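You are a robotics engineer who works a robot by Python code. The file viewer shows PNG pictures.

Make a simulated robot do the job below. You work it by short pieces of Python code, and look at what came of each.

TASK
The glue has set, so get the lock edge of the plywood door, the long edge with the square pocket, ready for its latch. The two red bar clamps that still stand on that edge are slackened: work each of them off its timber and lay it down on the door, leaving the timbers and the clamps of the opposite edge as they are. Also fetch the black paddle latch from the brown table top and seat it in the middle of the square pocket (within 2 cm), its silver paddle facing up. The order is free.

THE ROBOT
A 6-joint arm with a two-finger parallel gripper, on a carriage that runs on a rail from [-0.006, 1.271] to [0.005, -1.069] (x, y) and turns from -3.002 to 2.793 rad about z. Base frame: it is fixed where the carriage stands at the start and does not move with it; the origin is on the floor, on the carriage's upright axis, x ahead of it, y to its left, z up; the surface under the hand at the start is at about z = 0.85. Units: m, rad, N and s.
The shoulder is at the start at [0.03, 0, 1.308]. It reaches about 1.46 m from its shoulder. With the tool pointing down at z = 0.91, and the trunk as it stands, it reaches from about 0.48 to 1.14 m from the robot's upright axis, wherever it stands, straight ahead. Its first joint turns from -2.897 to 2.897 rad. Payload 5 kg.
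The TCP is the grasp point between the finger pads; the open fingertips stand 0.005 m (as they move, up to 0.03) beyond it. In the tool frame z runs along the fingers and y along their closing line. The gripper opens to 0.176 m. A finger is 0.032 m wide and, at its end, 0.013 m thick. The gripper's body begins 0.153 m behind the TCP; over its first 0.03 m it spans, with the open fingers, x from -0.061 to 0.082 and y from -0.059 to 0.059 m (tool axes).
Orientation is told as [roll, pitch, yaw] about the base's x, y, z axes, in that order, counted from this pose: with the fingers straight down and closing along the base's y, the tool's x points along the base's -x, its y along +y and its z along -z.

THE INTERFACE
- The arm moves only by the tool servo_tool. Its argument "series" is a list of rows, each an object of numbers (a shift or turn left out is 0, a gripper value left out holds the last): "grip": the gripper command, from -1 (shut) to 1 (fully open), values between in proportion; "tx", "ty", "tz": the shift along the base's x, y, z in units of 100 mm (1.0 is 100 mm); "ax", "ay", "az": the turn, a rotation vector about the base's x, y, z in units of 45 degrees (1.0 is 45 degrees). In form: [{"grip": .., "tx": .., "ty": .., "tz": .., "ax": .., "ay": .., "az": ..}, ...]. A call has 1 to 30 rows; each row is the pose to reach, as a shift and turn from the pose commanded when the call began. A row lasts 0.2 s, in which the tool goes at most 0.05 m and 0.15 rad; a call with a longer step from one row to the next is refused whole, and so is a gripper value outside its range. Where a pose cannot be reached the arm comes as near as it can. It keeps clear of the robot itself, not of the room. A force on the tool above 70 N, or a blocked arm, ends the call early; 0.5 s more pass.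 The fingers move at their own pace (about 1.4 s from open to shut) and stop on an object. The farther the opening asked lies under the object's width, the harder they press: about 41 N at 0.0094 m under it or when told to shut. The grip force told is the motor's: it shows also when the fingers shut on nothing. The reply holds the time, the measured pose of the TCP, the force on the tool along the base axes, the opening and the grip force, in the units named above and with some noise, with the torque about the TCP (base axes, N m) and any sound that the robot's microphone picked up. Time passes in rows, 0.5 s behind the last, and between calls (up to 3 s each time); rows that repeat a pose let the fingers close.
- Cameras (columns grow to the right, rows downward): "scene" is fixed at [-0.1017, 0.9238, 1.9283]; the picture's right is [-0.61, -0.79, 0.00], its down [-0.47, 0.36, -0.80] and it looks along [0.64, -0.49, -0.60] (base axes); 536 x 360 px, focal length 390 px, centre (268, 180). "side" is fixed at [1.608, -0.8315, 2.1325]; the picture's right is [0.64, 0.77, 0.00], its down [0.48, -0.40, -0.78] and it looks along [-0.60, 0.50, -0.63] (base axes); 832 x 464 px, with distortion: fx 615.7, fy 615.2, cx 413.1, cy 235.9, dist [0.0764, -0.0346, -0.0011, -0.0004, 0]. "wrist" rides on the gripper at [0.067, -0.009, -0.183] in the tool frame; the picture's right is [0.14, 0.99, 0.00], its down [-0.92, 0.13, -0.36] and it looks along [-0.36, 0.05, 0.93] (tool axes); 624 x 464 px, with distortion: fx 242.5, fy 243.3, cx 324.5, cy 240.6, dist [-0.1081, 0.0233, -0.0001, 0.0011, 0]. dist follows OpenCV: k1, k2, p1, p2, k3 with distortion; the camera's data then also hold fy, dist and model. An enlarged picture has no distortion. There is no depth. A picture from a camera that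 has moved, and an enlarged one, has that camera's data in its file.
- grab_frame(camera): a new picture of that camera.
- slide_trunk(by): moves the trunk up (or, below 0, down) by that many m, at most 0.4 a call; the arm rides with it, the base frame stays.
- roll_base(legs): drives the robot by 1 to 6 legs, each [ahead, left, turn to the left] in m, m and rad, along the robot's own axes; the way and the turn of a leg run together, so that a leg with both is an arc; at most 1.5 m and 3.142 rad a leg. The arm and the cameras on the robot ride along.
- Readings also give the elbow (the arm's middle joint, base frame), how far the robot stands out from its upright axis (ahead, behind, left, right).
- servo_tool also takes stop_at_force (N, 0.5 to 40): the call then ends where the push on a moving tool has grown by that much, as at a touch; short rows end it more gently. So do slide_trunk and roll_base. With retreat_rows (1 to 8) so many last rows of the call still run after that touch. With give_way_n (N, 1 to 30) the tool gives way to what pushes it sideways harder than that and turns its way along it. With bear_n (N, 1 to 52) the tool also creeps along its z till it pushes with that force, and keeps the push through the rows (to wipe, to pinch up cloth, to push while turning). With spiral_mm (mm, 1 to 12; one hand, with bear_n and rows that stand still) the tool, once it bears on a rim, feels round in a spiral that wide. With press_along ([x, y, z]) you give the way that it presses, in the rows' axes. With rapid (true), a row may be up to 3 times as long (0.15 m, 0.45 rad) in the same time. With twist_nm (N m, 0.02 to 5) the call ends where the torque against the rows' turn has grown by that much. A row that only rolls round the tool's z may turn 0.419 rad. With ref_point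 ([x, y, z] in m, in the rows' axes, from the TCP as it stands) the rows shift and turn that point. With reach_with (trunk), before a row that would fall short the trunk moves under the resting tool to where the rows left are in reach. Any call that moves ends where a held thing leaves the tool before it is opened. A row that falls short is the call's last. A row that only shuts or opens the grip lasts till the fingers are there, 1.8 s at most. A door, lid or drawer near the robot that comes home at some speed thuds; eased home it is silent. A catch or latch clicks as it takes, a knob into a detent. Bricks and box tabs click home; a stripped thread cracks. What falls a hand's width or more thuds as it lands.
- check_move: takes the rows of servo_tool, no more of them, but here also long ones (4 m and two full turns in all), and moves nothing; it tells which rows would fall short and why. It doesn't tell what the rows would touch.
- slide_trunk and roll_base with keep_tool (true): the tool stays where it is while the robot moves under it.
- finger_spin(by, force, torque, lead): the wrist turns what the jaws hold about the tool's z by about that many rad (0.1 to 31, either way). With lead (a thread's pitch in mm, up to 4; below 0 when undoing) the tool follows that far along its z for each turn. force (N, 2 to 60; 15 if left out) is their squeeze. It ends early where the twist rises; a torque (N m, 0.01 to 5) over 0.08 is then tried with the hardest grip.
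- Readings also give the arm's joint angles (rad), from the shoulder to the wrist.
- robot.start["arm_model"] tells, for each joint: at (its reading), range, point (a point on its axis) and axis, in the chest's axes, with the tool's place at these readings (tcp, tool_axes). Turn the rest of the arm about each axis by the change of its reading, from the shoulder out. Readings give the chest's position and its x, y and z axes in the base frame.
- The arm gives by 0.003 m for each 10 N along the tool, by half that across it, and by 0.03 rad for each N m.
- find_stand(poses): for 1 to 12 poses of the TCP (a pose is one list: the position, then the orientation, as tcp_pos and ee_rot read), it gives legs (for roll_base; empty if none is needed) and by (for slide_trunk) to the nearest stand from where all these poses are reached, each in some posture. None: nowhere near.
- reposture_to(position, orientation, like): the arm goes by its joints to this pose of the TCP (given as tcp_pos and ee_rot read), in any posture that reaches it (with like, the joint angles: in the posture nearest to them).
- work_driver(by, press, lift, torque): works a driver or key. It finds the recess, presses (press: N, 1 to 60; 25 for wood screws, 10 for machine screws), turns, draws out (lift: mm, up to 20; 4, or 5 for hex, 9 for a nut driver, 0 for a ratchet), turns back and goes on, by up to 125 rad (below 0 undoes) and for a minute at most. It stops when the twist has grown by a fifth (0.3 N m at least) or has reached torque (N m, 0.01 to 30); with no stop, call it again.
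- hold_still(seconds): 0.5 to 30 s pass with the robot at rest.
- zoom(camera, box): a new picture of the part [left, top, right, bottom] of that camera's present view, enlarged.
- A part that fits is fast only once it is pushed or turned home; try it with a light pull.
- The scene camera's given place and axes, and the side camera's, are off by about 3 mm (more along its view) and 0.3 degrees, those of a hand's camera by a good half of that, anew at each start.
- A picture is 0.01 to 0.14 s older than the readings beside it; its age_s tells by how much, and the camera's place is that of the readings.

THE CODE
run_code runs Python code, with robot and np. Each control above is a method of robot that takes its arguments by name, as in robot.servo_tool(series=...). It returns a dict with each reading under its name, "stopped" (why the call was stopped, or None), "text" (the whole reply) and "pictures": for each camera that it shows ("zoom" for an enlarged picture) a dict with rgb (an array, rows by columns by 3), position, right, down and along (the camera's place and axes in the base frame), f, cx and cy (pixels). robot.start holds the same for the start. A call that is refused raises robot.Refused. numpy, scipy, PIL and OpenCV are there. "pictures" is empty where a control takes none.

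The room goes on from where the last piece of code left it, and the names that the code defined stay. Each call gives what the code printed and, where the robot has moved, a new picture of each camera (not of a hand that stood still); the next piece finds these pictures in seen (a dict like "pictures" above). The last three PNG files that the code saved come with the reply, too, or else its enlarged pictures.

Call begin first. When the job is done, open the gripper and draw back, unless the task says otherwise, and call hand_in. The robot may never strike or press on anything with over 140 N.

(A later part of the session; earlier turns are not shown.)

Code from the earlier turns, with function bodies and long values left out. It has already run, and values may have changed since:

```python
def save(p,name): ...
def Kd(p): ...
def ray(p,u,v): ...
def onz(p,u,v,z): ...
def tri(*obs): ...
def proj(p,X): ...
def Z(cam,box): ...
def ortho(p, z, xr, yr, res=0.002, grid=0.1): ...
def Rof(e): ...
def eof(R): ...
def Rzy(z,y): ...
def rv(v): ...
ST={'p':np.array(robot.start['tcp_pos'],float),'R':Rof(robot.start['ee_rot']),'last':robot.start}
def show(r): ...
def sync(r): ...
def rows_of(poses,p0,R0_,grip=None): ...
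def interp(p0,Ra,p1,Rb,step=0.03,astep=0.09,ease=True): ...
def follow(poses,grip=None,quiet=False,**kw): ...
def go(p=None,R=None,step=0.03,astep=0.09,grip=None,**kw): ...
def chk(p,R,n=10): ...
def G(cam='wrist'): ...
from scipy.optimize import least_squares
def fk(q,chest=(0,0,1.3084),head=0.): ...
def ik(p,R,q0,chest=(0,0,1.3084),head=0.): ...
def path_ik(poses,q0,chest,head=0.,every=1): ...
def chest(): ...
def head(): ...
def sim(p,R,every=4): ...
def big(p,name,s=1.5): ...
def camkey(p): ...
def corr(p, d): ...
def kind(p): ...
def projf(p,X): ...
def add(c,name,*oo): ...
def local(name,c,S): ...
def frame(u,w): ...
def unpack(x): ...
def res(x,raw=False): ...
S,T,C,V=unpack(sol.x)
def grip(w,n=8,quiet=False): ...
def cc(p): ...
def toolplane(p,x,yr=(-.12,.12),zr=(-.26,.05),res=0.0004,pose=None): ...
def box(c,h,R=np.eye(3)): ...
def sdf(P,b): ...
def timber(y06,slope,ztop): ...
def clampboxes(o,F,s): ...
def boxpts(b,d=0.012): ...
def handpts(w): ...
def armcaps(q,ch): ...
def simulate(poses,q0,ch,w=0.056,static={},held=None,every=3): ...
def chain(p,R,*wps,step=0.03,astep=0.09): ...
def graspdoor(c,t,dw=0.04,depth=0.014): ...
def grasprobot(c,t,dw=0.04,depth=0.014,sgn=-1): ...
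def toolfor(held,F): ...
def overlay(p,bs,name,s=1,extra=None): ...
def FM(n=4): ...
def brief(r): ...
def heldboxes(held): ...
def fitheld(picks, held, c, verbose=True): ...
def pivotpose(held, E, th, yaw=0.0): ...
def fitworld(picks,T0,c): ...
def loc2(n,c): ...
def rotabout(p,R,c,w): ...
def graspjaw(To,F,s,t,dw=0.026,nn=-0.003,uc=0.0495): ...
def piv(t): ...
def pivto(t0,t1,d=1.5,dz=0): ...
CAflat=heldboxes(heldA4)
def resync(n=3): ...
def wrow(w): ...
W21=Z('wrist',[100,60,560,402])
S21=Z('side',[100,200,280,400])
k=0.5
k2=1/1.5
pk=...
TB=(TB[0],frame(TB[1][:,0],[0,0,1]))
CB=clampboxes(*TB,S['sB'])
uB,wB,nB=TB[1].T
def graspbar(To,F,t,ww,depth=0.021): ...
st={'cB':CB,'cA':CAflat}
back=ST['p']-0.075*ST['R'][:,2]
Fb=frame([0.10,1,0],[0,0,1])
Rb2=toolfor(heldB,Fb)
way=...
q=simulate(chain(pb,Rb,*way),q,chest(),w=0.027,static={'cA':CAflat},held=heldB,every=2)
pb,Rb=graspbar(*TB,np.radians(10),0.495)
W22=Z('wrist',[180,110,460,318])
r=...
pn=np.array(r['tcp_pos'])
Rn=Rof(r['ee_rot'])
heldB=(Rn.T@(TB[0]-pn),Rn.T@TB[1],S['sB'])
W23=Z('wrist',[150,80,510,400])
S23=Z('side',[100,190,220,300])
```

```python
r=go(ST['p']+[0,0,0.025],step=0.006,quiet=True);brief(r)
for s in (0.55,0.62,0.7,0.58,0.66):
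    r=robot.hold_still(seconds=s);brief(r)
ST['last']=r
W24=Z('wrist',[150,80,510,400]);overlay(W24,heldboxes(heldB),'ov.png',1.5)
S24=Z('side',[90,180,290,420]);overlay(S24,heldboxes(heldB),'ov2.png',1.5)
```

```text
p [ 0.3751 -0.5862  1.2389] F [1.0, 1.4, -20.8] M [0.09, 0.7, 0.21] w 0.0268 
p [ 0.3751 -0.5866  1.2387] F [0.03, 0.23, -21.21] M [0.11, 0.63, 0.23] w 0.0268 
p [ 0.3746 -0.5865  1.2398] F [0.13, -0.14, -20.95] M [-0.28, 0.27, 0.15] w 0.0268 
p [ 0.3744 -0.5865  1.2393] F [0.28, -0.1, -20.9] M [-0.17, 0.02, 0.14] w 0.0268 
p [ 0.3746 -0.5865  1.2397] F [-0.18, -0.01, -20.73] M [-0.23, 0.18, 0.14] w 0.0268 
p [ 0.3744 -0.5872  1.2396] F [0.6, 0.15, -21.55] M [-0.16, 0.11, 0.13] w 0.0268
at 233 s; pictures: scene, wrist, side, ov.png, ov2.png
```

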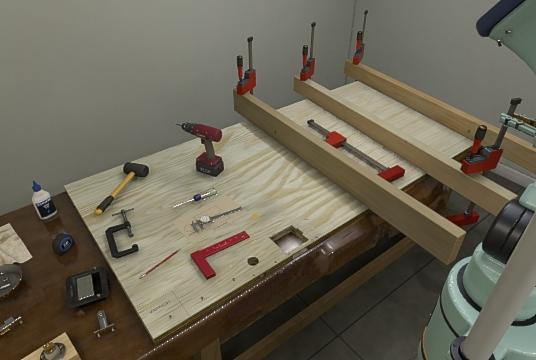

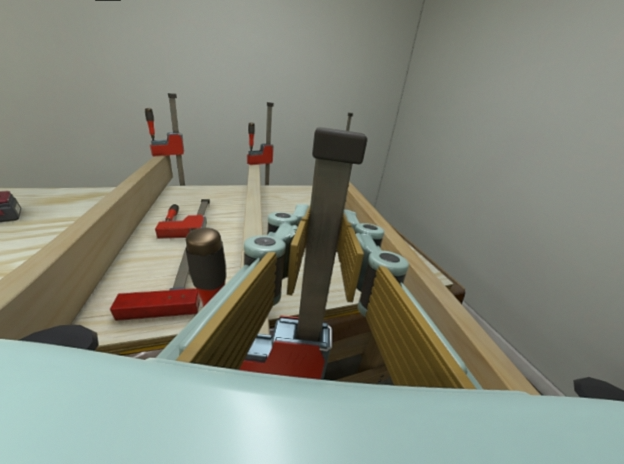

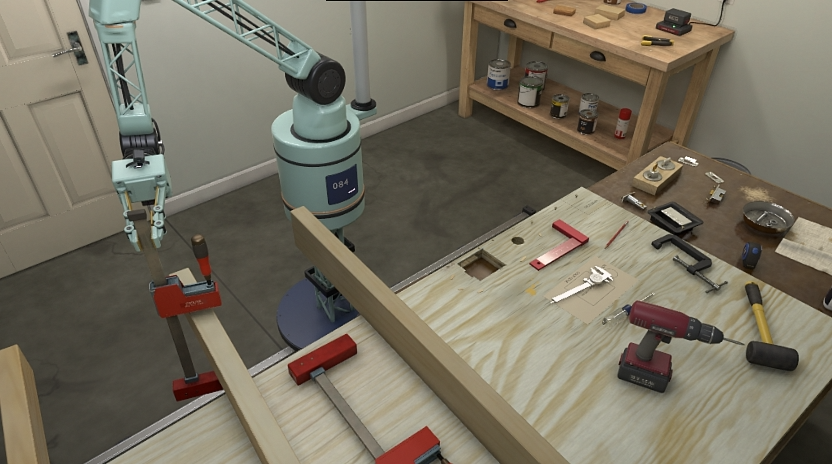

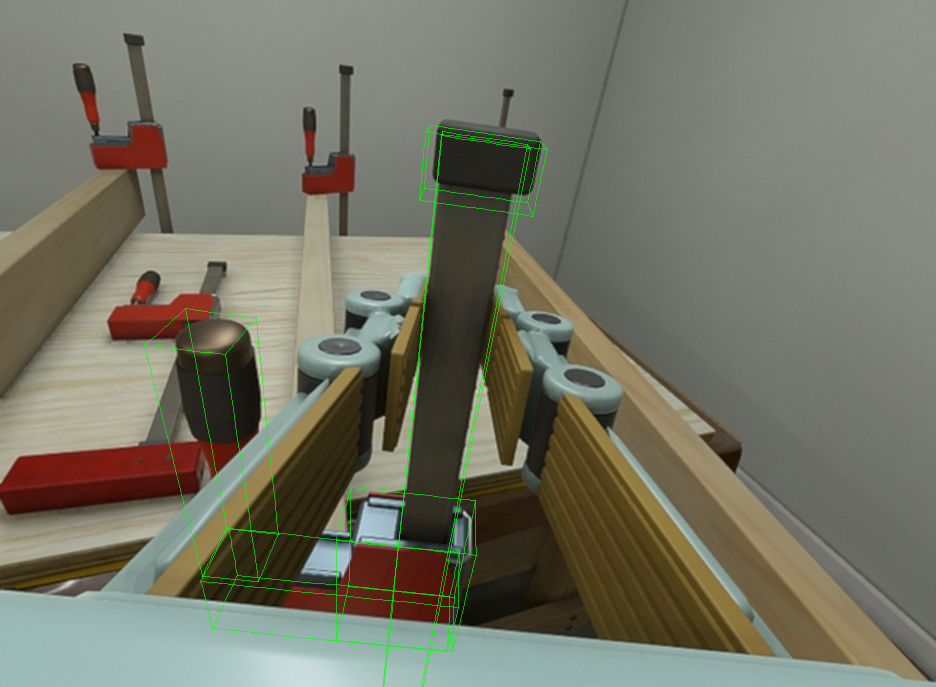

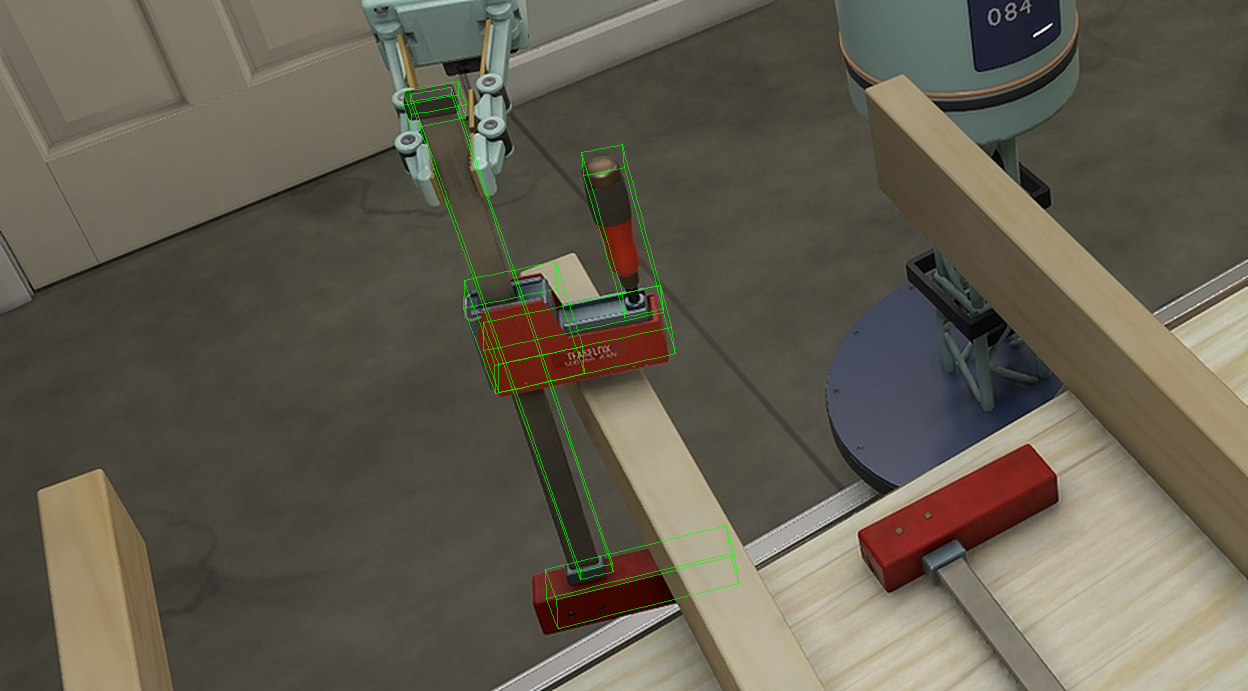

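```python
Fb=frame([0.10,1,0],[0,0,1]);Rb2=toolfor(heldB,Fb)
way=[(np.array([0.37,-0.72,1.25]),None),(np.array([0.42,-0.80,1.29]),Rb2),(np.array([0.42,-0.80,1.475]),None)]
r=follow(chain(ST['p'],ST['R'],*way,step=0.02,astep=0.05));brief(r)
W24=Z('wrist',[150,80,510,400]);overlay(W24,heldboxes(heldB),'ov.png',1.2)
S24=Z('side',[0,100,240,420]);overlay(S24,heldboxes(heldB),'ov2.png',1.5)
```

```text
t 239.9 stop None p [ 0.4185 -0.7994  1.4728] rot [-0.064  1.384  2.99 ] F [-1.6, 1.1, -21.6] M [-0.3, 0.87, 0.07] w 0.0268 g 39.7 q [1.497, 0.717, 0.0, 1.464, 1.506, 1.337, 0.995]
   > joints allow a turn about the tool's z of: [1.92, -3.84]
p [ 0.4185 -0.7994  1.4728] F [-1.6, 1.1, -21.6] M [-0.3, 0.87, 0.07] w 0.0268
at 240 s; pictures: scene, wrist, side, ov.png, ov2.png
```

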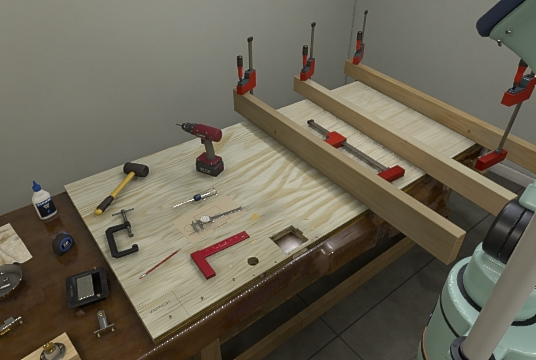

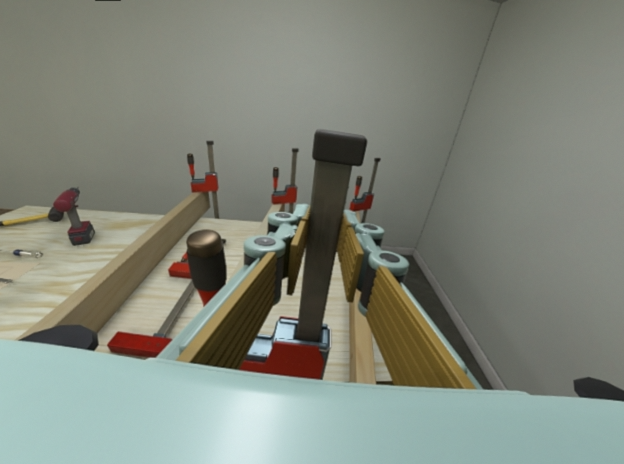

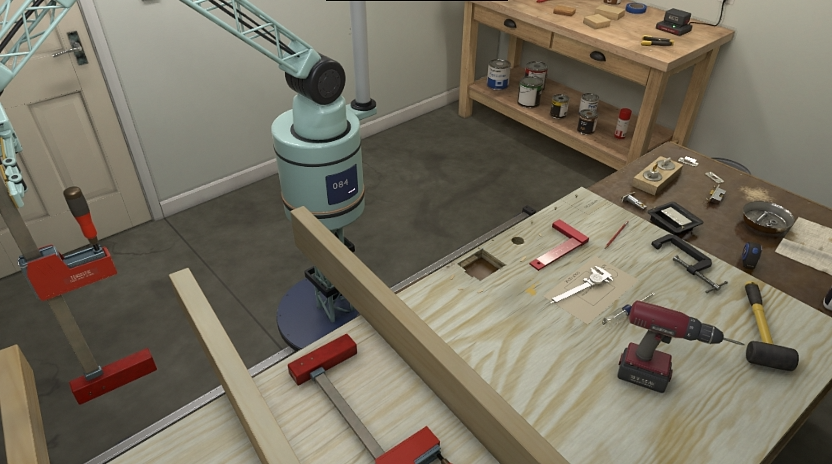

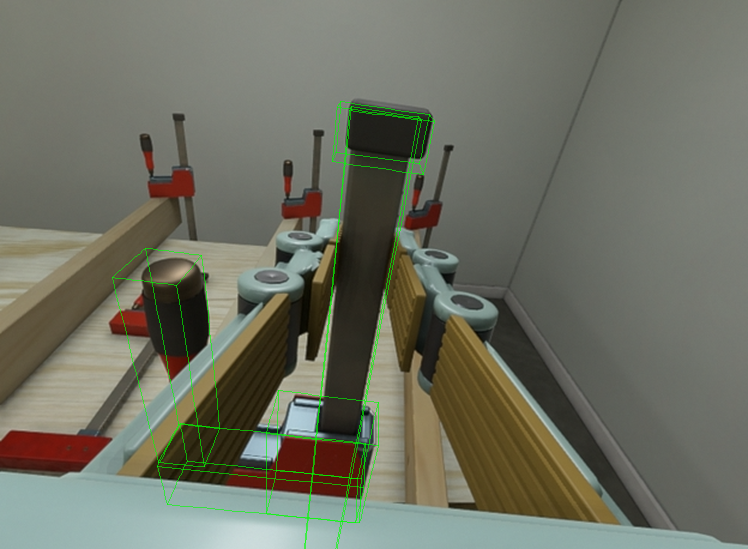

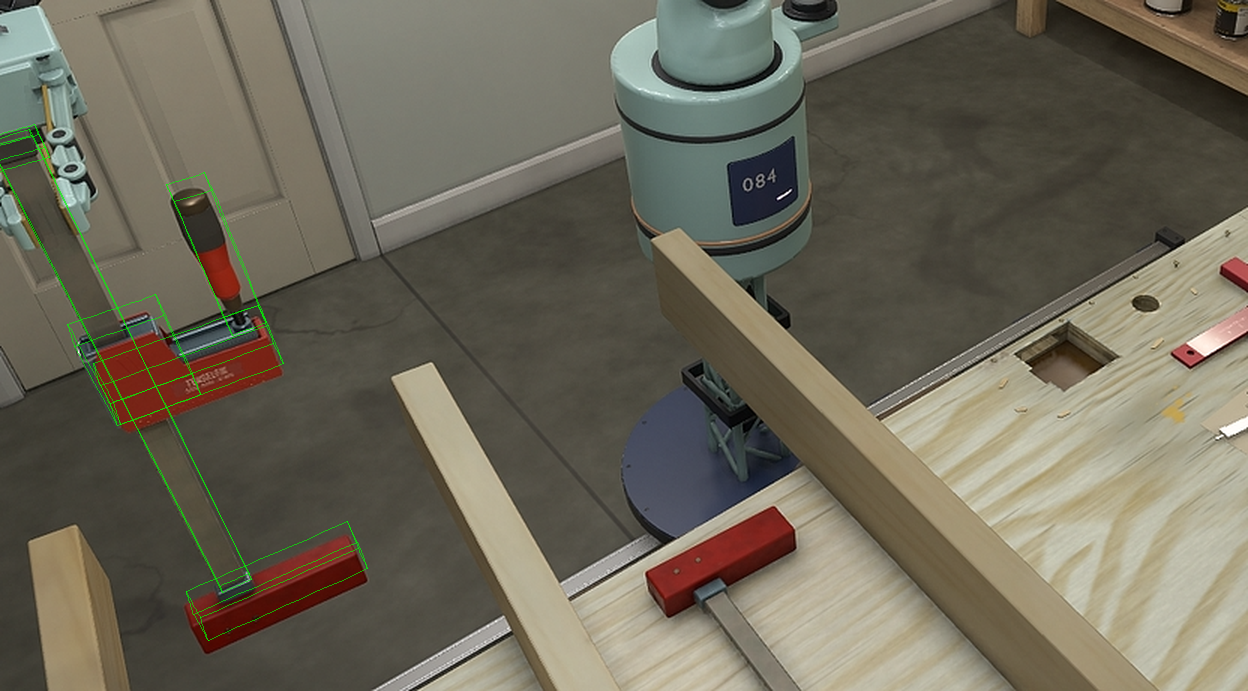

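```python
r=go([0.648,-0.825,1.47],step=0.015,quiet=True);brief(r)
r=go([0.648,-0.825,1.438],step=0.006,quiet=True);brief(r)
for k in range(12):
    r=follow([(ST['p']-[0,0,0.002],ST['R'])]*3,quiet=True);brief(r)
    if r.get('mean force',r['contact_force'])[2]>-5: break
r=robot.hold_still(seconds=1);brief(r);ST['last']=r
W25=Z('wrist',[150,80,510,400]);overlay(W25,heldboxes(heldB),'ov.png',1.5)
S25=Z('side',[0,230,200,464]);overlay(S25,heldboxes(heldB),'ov2.png',1.5)
C25=Z('scene',[410,0,536,160]);overlay(C25,heldboxes(heldB),'ov3.png',2.5)
```

```text
p [ 0.6471 -0.8268  1.4681] F [0.6, -1.4, -21.8] M [-1.03, 0.03, -0.1] w 0.0268 
p [ 0.6463 -0.826   1.4372] F [-1.4, 0.5, -19.7] M [-0.35, 0.73, 0.04] w 0.0268 
p [ 0.6475 -0.8255  1.4345] F [-0.16, 0.09, -21.27] M [-0.23, 0.71, 0.04] w 0.0268 
p [ 0.6466 -0.826   1.4354] F [0.23, -1.05, -16.68] M [-0.53, 0.57, 0.01] w 0.0268 
p [ 0.6468 -0.8264  1.4338] F [0.34, -2.31, -11.9] M [-0.94, -0.05, -0.11] w 0.0268 
p [ 0.6468 -0.8264  1.4338] F [-0.37, -3.27, -5.77] M [-0.84, 0.34, -0.06] w 0.0268 
p [ 0.6466 -0.8265  1.4338] F [-0.74, -4.58, -2.23] M [-1.03, -0.18, -0.17] w 0.0268 
p [ 0.6467 -0.8265  1.4337] F [-0.29, -4.08, -2.29] M [-1.03, -0.16, -0.17] w 0.0268
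at 251 s; pictures: scene, wrist, side, ov.png, ov2.png, ov3.png
```

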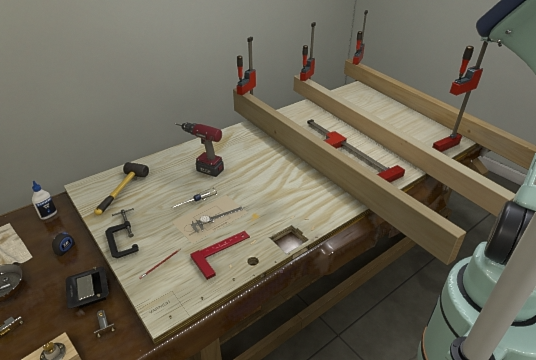

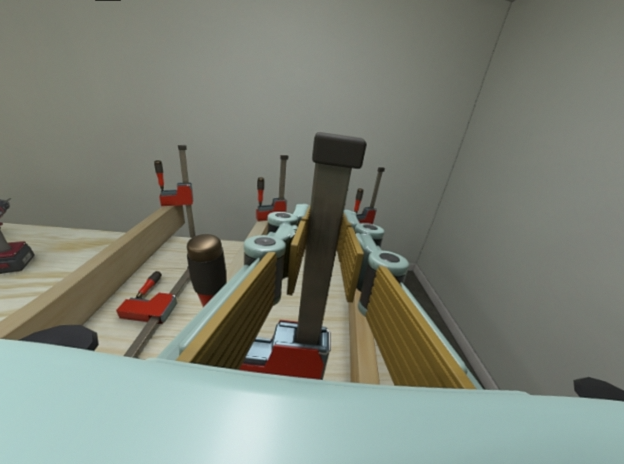

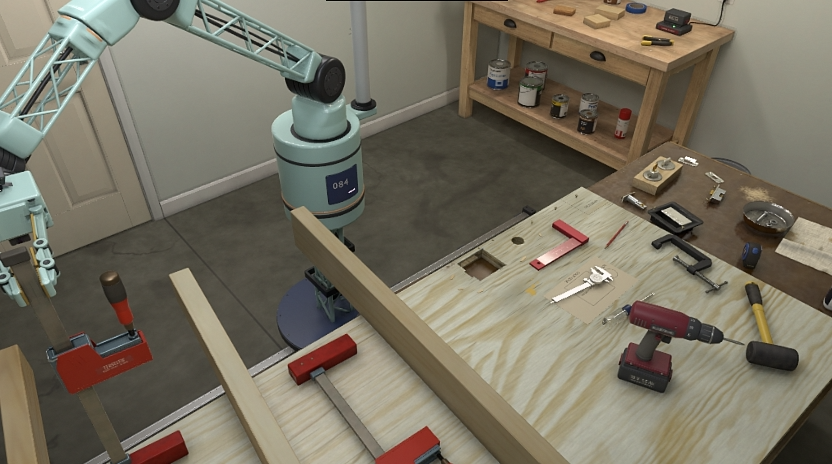

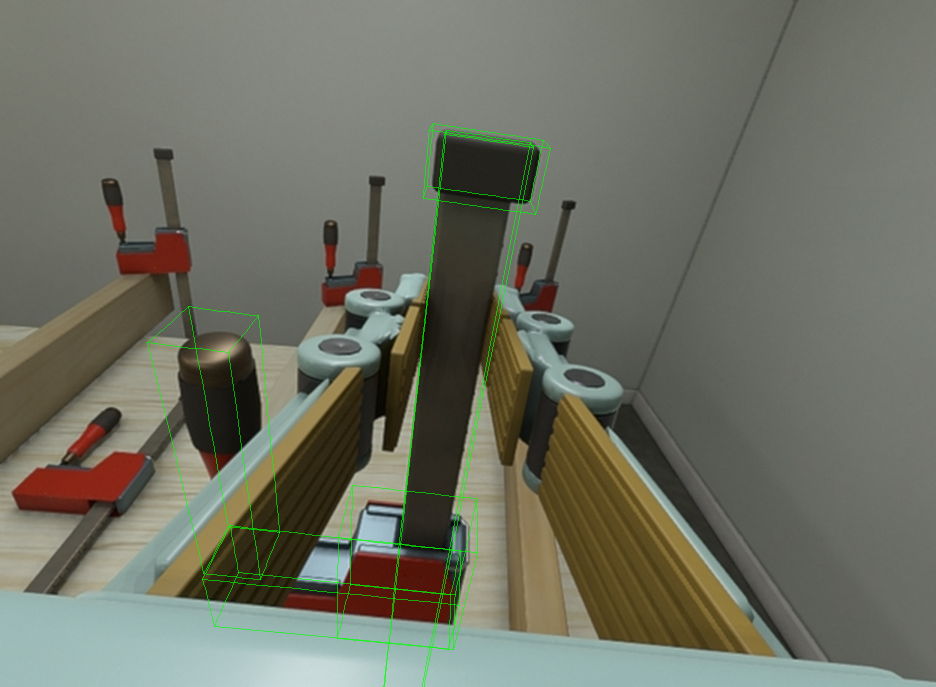

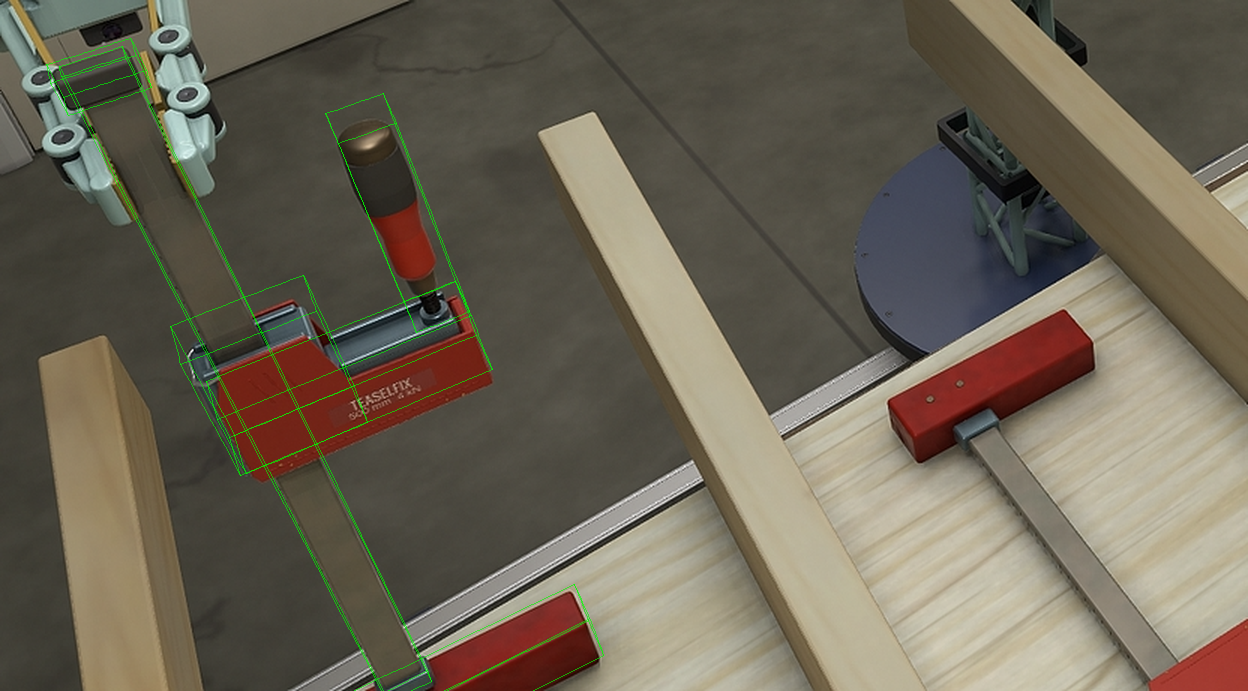

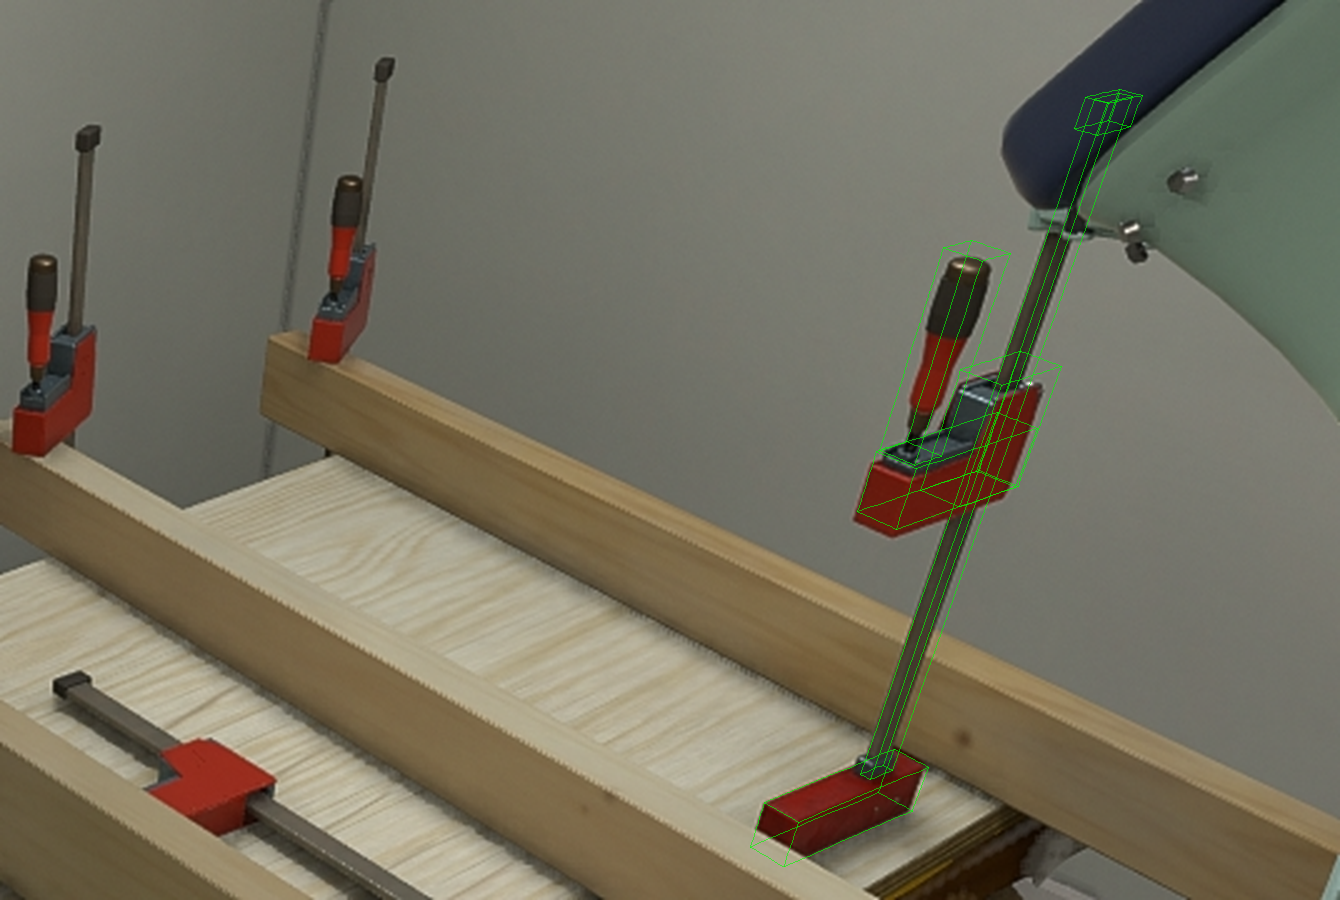

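```python
def fitworld2(picks,T0,c):
    s0=S['s'+c]
    def f(x):
        S['s'+c]=s0+x[6]
        o=T0[0]+x[:3];F=rv(x[3:6])@T0[1];r=[]
        for n,p,u,v in picks:
            X=o+F@loc2(n,c);d=np.linalg.norm(X-p['position'])
            r+=list((projf(cc(p),X)-[u,v])/np.hypot(1.5,0.001*p['f']/d))
        return np.array(r)
    s=least_squares(f,np.zeros(7),x_scale=0.01,loss='soft_l1');S['s'+c]=s0
    o=T0[0]+s.x[:3];F=rv(s.x[3:6])@T0[1]
    print('res',np.round(s.fun,1));print('o',o,'u',F[:,0],'w',F[:,1],'n',F[:,2],'s',s0+s.x[6]);return o,F,s0+s.x[6]
_loc2=loc2
def loc2(n,c):
    if n=='t4': return np.array([S['lf'],0,-S['hl']])
    if n=='t4f': return np.array([S['lf'],0,S['hl']])
    return _loc2(n,c)
k=1/1.5;k3=1/2.5
pk=[('c5',W25,351*k,554*k),('c6',W25,452*k,564*k),('f5',W25,367*k,502*k),('cap',W25,488*k,135*k),('hand',W25,216*k,343*k),
('f1',S25,263*k,482*k),('f2',S25,492*k,382*k),('f3',S25,471*k,329*k),('f4',S25,342*k,377*k),('f5',S25,303*k,337*k),('f6',S25,216*k,373*k),('t4',S25,571*k,591*k),('t4f',S25,590*k,625*k),('m4',S25,600*k,661*k),
('c1',C25,1001*k3,496*k3),('c2',C25,892*k3,537*k3),('f2',C25,854*k3,520*k3),('c6',C25,1041*k3,385*k3),('l1',C25,911*k3,810*k3),('l2',C25,927*k3,768*k3),('t4',C25,798*k3,823*k3),('t4f',C25,764*k3,804*k3)]
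pn=np.array(ST['last']['tcp_pos']);Rn=Rof(ST['last']['ee_rot'])
TB2=fitworld2(pk,(pn+Rn@heldB[0],Rn@heldB[1]),'B')
print('TCP in clamp',TB2[1].T@(pn-TB2[0]),TB2[1].T@Rn[:,2],TB2[1].T@Rn[:,1])
print(ST['p'],eof(ST['R']),pn,eof(Rn))
```

```text
res [ 2.  -0.5 -2.4 -0.6  0.7 -0.6  1.   2.   0.1  1.9 -1.2 -0.6  0.1  0.3  0.2 -0.1  1.9  0.8  1.2 -0.8  0.9 -1.4  0.2 -0.4 -1.4 -0.2  0.1 -0.   1.2  0.4 -0.1
  0.2 -0.1  0.1 -0.   0.1  0.2 -0.2  0.1 -0.6 -0.1 -0.6 -0.  -0.7]
o [ 0.6667 -0.8354  0.9372] u [ 0.1081  0.9941 -0.0087] w [-0.0245  0.0114  0.9996] n [ 0.9938 -0.1078  0.0255] s 0.2629569415003871
TCP in clamp [ 0.0024  0.4969 -0.0082] [ 0.0078 -0.1734  0.9848] [-0.9999 -0.0075  0.0066]
[ 0.648 -0.825  1.428] [-0.025   1.398   3.0197] [ 0.6467 -0.8265  1.4337] [0.009 1.422 3.049]
at 251 s; pictures: none, as the robot has not moved
```

```python
heldB=(Rn.T@(TB2[0]-pn),Rn.T@TB2[1],TB2[2]);S['sB']=TB2[2]
sync(ST['last'])
wv=np.cross(TB2[1][:,1],[0,0,1.]);c=TB2[0]+TB2[1]@np.array([0.1,-0.044,-0.018])
poses=[rotabout(ST['p'],ST['R'],c,wv*t) for t in np.linspace(0.125,1,8)]
r=follow(poses+[poses[-1]]*3,quiet=True);brief(r)
r=robot.hold_still(seconds=1);brief(r);ST['last']=r
print(Rof(r['ee_rot'])@heldB[1])
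S26=Z('side',[0,230,200,464]);overlay(S26,heldboxes(heldB),'ov2.png',1.5)
C26=Z('scene',[410,0,536,160]);overlay(C26,heldboxes(heldB),'ov3.png',2.5)
```

```text
p [ 0.6586 -0.8306  1.4341] F [-1.31, -2.46, 1.57] M [-0.2, 0.48, -0.1] w 0.0268 
p [ 0.6586 -0.8306  1.4341] F [-1.38, -2.39, 2.44] M [-0.55, 0.46, -0.09] w 0.0268 
[[ 0.1056  0.0014  0.9944]
 [ 0.9944  0.0004 -0.1056]
 [-0.0005  1.     -0.0014]]
at 255 s; pictures: scene, wrist, side, ov2.png, ov3.png
```

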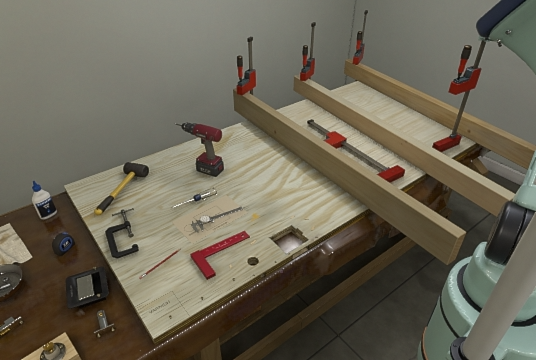

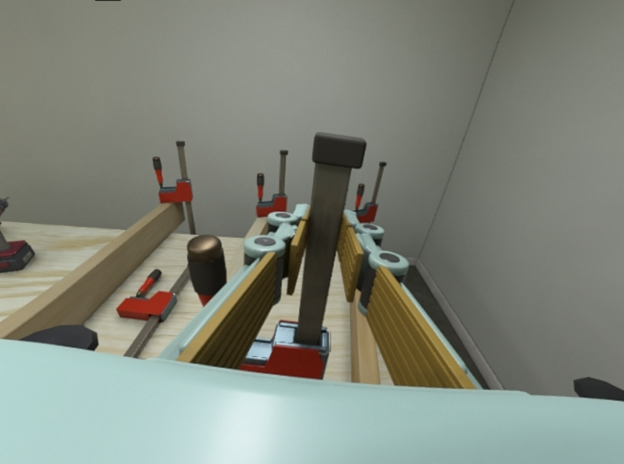

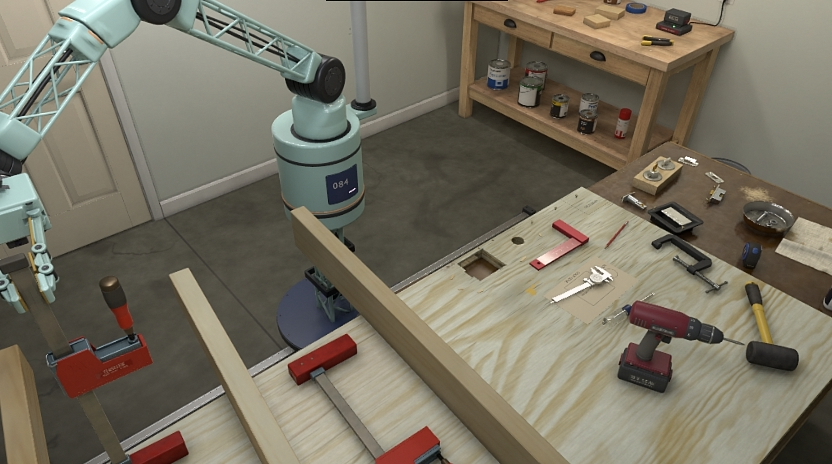

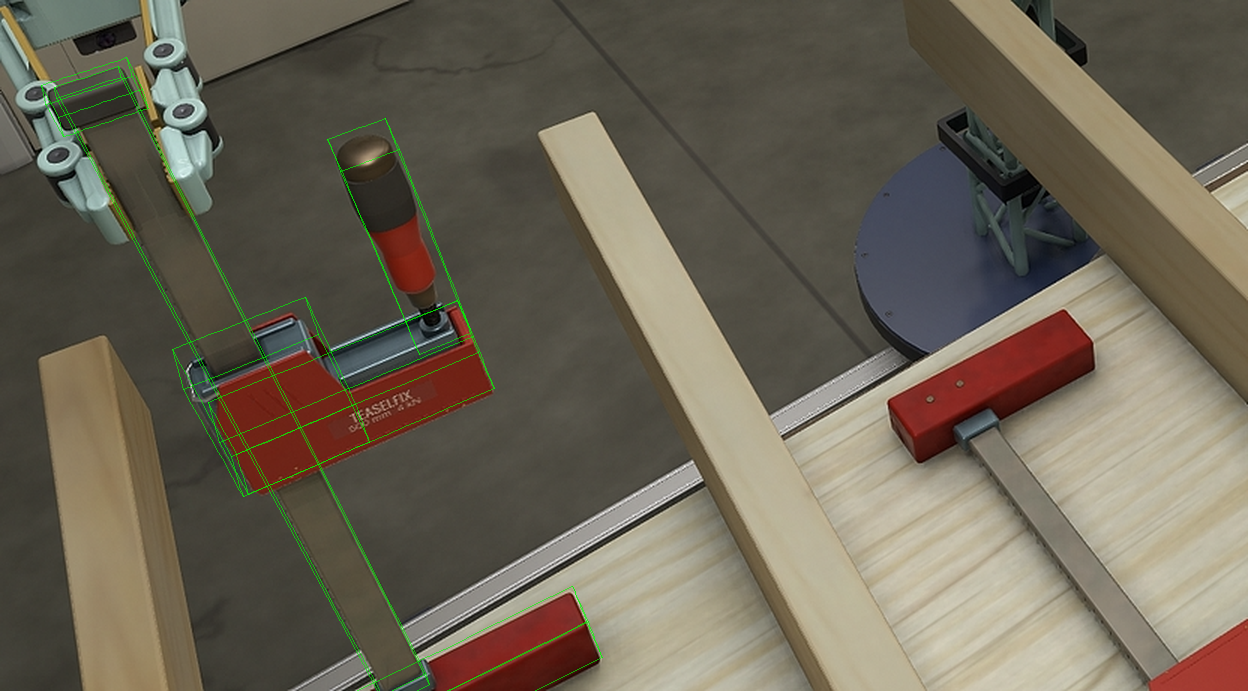

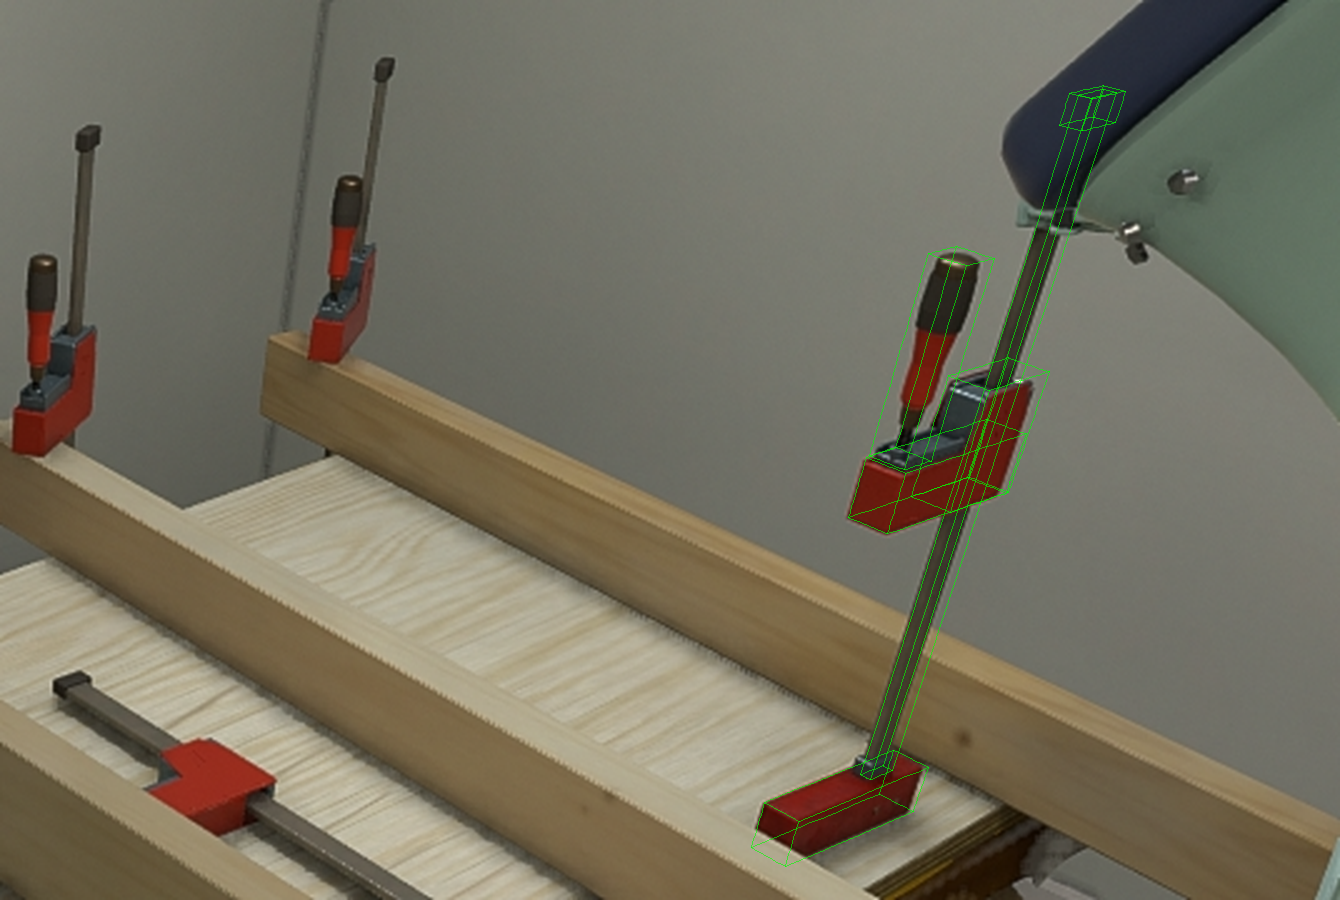

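```python
r=follow([(ST['p']+[-0.0008,-0.001,0.0003],ST['R'])]*4,quiet=True);brief(r)
r=robot.servo_tool(series=[wrow(w) for w in (0.018,0.018,0.022,0.022,0.0255,0.0255,0.0255,0.029,0.029,0.034,0.034,0.045,0.055,0.06)]);show(r);ST['last']=r
r=robot.hold_still(seconds=1.5);brief(r);ST['last']=r
TB3=(Rn@np.zeros(3)+TB2[0],frame(TB2[1][:,0],[0,0,1]));CB=clampboxes(*TB3,S['sB'])
W27=Z('wrist',[150,80,510,400]);overlay(W27,CB,'ov.png',1.5)
S27=Z('side',[0,230,200,464]);overlay(S27,CB,'ov2.png',1.5)
```

```text
p [ 0.6582 -0.8306  1.4341] F [-0.37, 0.9, 2.94] M [-0.27, 0.53, -0.11] w 0.0268 
t 260.9 stop None p [ 0.6581 -0.8304  1.4327] rot [-0.076  1.38   2.972] F [-0.5, 0.1, 0.3] M [0.02, -0.04, 0.01] w 0.0601 g 0.0 q [1.246, 0.859, 0.0, 1.25, 1.618, 1.117, 1.077]
   > mean force: [0.05, -0.4, -4.42]
   > joints allow a turn about the tool's z of: [1.92, -4.014]
p [ 0.6582 -0.8304  1.433 ] F [0.12, 0.15, -0.13] M [0.01, 0.02, 0.02] w 0.0601
at 262 s; pictures: scene, wrist, side, ov.png, ov2.png
```

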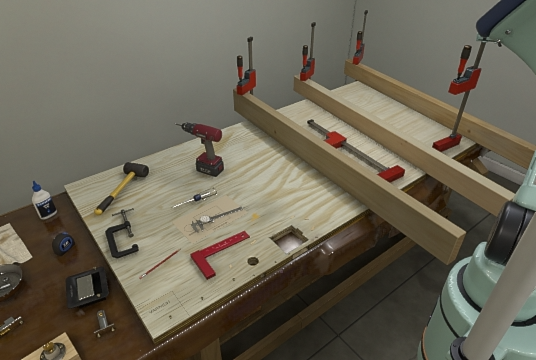

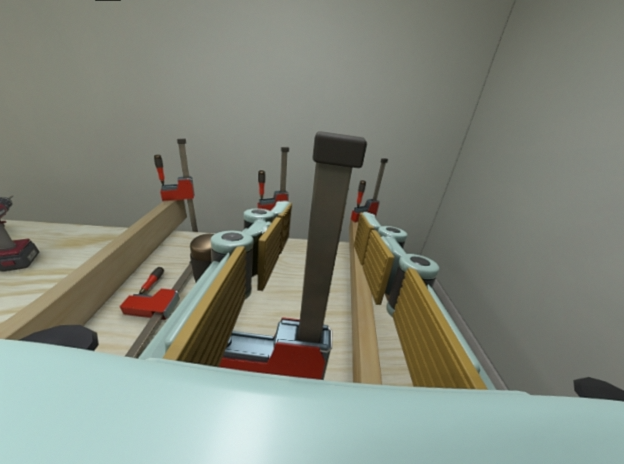

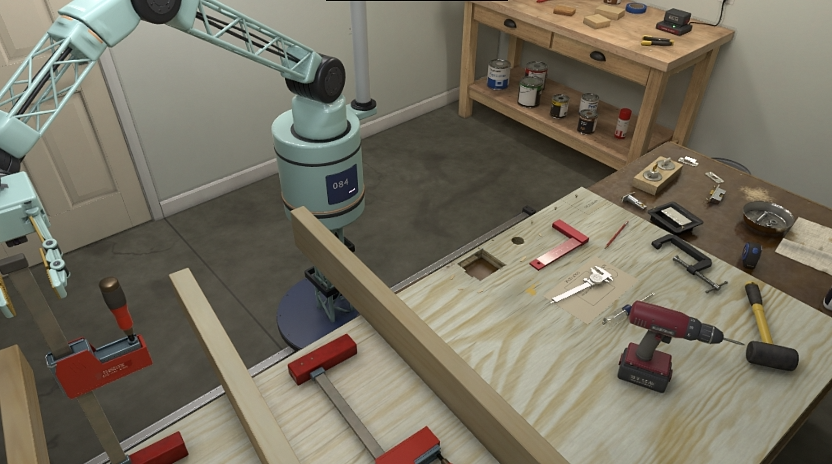

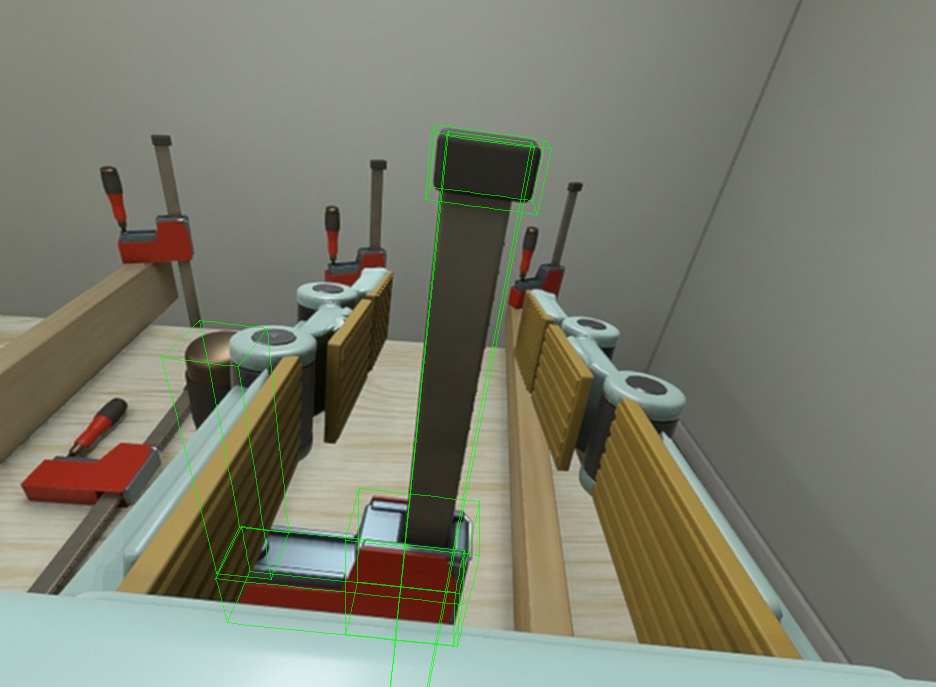

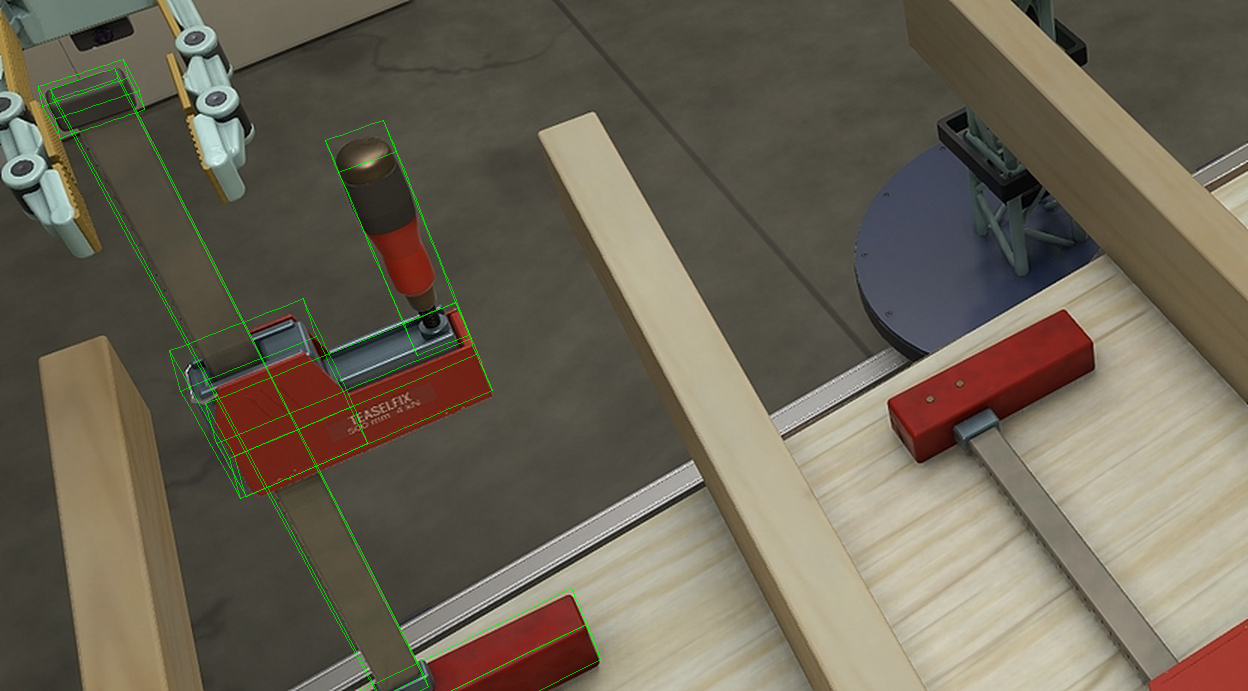

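```python
resync(1)
uB,wB,nB=TB3[1].T
r=go(ST['p']-0.085*nB,step=0.015,quiet=True);brief(r)
r=robot.roll_base(legs=[[0,-0.28,0]],keep_tool=True);show(r);print(r['robot x, y, heading'],r['chest position']);resync(2)
pj,Rj=graspjaw(TB3[0],TB3[1],S['sB'],np.radians(5),dw=0.026,nn=-0.002,uc=0.0515);print(pj)
heldB4=(Rj.T@(TB3[0]-pj),Rj.T@TB3[1],S['sB'])
st={'cB':CB,'cA':CAflat}
q=simulate(chain(ST['p'],ST['R'],(pj-0.08*nB,Rj)),ST['last']['joint angles'],chest(),w=0.06,static=st,every=3)
q=simulate(chain(pj-0.08*nB,Rj,(pj,None)),q,chest(),w=0.176,static=st,every=2)
Eedge=TB3[0]+TB3[1]@np.array([0,-0.047,0.018]);print(Eedge)
q=simulate([rotabout(pj,Rj,Eedge,uB*np.radians(t)) for t in range(0,31,6)],q,chest(),w=0.149,static={'cA':CAflat},held=heldB4,every=1)
for cy in (-0.42,):
    print(cy);q2=q;p30,R30=rotabout(pj,Rj,Eedge,uB*np.radians(30))
    for yy in np.linspace(chest()[1],cy,8): q2,e=ik(p30,R30,q2,(0,yy,1.309))
    simulate([rotabout(pj,Rj,Eedge,uB*np.radians(t)) for t in range(30,91,6)],q2,(0,cy,1.309),w=0.149,static={'cA':CAflat},held=heldB4,every=1)
```

```text
p [ 0.574  -0.8236  1.4268] F [0.4, 0.3, -1.1] M [0.01, -0.02, -0.01] w 0.0601 
t 271.2 stop None p [ 0.5734 -0.8226  1.4276] rot [-0.09   1.374  2.96 ] F [-0.5, 0.1, -1.2] M [0.01, -0.03, 0.0] w 0.0601 g 0.1 q [1.229, 0.497, 0.0, 2.051, 1.827, 1.171, 0.6]
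[-0.0019, -0.1821, -0.001] [-0.0004, -0.181, 1.3083]
[ 0.6703 -0.784   1.2261]
0 [ 0.575 -0.82   1.418] [1.23 0.51 2.06 1.84 1.18 0.57] dq0.03  fing-cB:58 arm-tA:61 body-cB:219 arm-tB:224
3 [ 0.581 -0.802  1.341] [1.21 0.62 2.14 1.95 1.26 0.37] dq0.08  fing-cB:48 arm-tA:61 body-cB:215 arm-tB:224
6 [ 0.588 -0.782  1.255] [1.19 0.77 2.2  2.04 1.39 0.16] dq0.06  fing-cB:36 arm-tA:61 body-cB:211 arm-tB:224
8 [ 0.591 -0.775  1.226] [1.18 0.82 2.21 2.06 1.43 0.1 ] dq0.02  fing-cB:35 arm-tA:61 body-cB:210 arm-tB:224
0 [ 0.6   -0.776  1.226] [1.17 0.82 2.2  2.07 1.42 0.11] dq0.01  fing-cB:50 arm-tA:61 body-cB:201 fing-tC:223
2 [ 0.644 -0.781  1.226] [1.1  0.83 2.15 2.13 1.4  0.14] dq0.04  fing-cB:10 arm-tA:61 body-cB:156 arm-cB:185
4 [ 0.67  -0.784  1.226] [1.07 0.84 2.11 2.16 1.38 0.16] dq0.01  fing-cB:9 arm-tA:61 body-cB:130 arm-cB:158
[ 0.6846 -0.8374  0.8902]
0 [ 0.67  -0.784  1.226] [1.07 0.84 2.11 2.16 1.38 0.16] dq0.00  clamp-door:1 arm-tA:61 clamp-tC:82 clamp-tB:121
1 [ 0.705 -0.788  1.226] [1.02 0.8  2.06 2.16 1.21 0.24] dq0.16  clamp-door:1 arm-tA:61 clamp-tC:82 clamp-tB:121
2 [ 0.74  -0.792  1.223] [0.97 0.77 2.   2.15 1.05 0.32] dq0.16  clamp-door:1 arm-tA:61 clamp-tC:82 clamp-tB:121
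3 [ 0.774 -0.795  1.216] [0.92 0.76 1.92 2.1  0.89 0.43] dq0.16  clamp-door:1 arm-tA:61 clamp-tC:82 clamp-tB:121
4 [ 0.808 -0.799  1.205] [0.88 0.76 1.83 2.01 0.74 0.56] dq0.15  clamp-door:1 arm-tA:61 clamp-tC:82 clamp-tB:121
5 [ 0.84  -0.802  1.191] [0.83 0.78 1.74 1.86 0.6  0.75] dq0.19  clamp-door:1 arm-tA:61 clamp-tC:83 clamp-tB:121
-0.42
0 [ 0.84  -0.802  1.191] [0.58 0.64 2.11 2.46 0.63 0.29] dq0.00  clamp-door:1 arm-tB:78 clamp-tC:83 clamp-tB:121
1 [ 0.87  -0.806  1.174] [0.55 0.67 2.   2.34 0.46 0.44] dq0.17  clamp-door:1 arm-tB:78 clamp-tC:83 clamp-tB:121
2 [ 0.899 -0.809  1.153] [0.52 0.71 1.89 2.08 0.32 0.73] dq0.29  clamp-door:1 arm-tB:78 clamp-tC:83 clamp-tB:121
3 [ 0.925 -0.812  1.13 ] [0.49 0.75 1.77 1.52 0.23 1.31] dq0.58  clamp-door:1 arm-tB:78 clamp-tC:83 clamp-tB:121
4 [ 0.949 -0.814  1.104] [0.47 0.81 1.64 0.8  0.25 2.05] dq0.73  clamp-door:1 arm-tB:78 clamp-tC:83 clamp-tB:121
5 [ 0.969 -0.817  1.075] [0.44 0.88 1.5  0.4  0.37 2.46] dq0.41  clamp-door:1 arm-tB:78 clamp-tC:83 fing-tC:120
6 [ 0.987 -0.818  1.045] [0.43 0.96 1.36 0.21 0.52 2.66] dq0.20  clamp-door:1 arm-tB:78 clamp-tC:83 fing-tC:109
7 [ 1.002 -0.82   1.013] [0.41 1.04 1.2  0.11 0.68 2.76] dq0.16  clamp-door:0 arm-tB:78 clamp-tC:83 fing-tC:98
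8 [ 1.013 -0.821  0.98 ] [0.4  1.14 1.03 0.05 0.85 2.82] dq0.17  clamp-door:0 fing-door:73 arm-tB:78 clamp-tC:84
9 [ 1.02  -0.822  0.945] [0.39 1.25 0.83 0.01 1.04 2.86] dq0.20  clamp-door:0 fing-door:40 arm-tB:78 clamp-tC:84
10 [ 1.024 -0.822  0.91 ] [ 0.38  1.4   0.56 -0.02  1.27  2.88] dq0.27  clamp-door:0 fing-door:4 arm-tB:78 clamp-tC:84
at 272 s; pictures: scene, wrist, side
```

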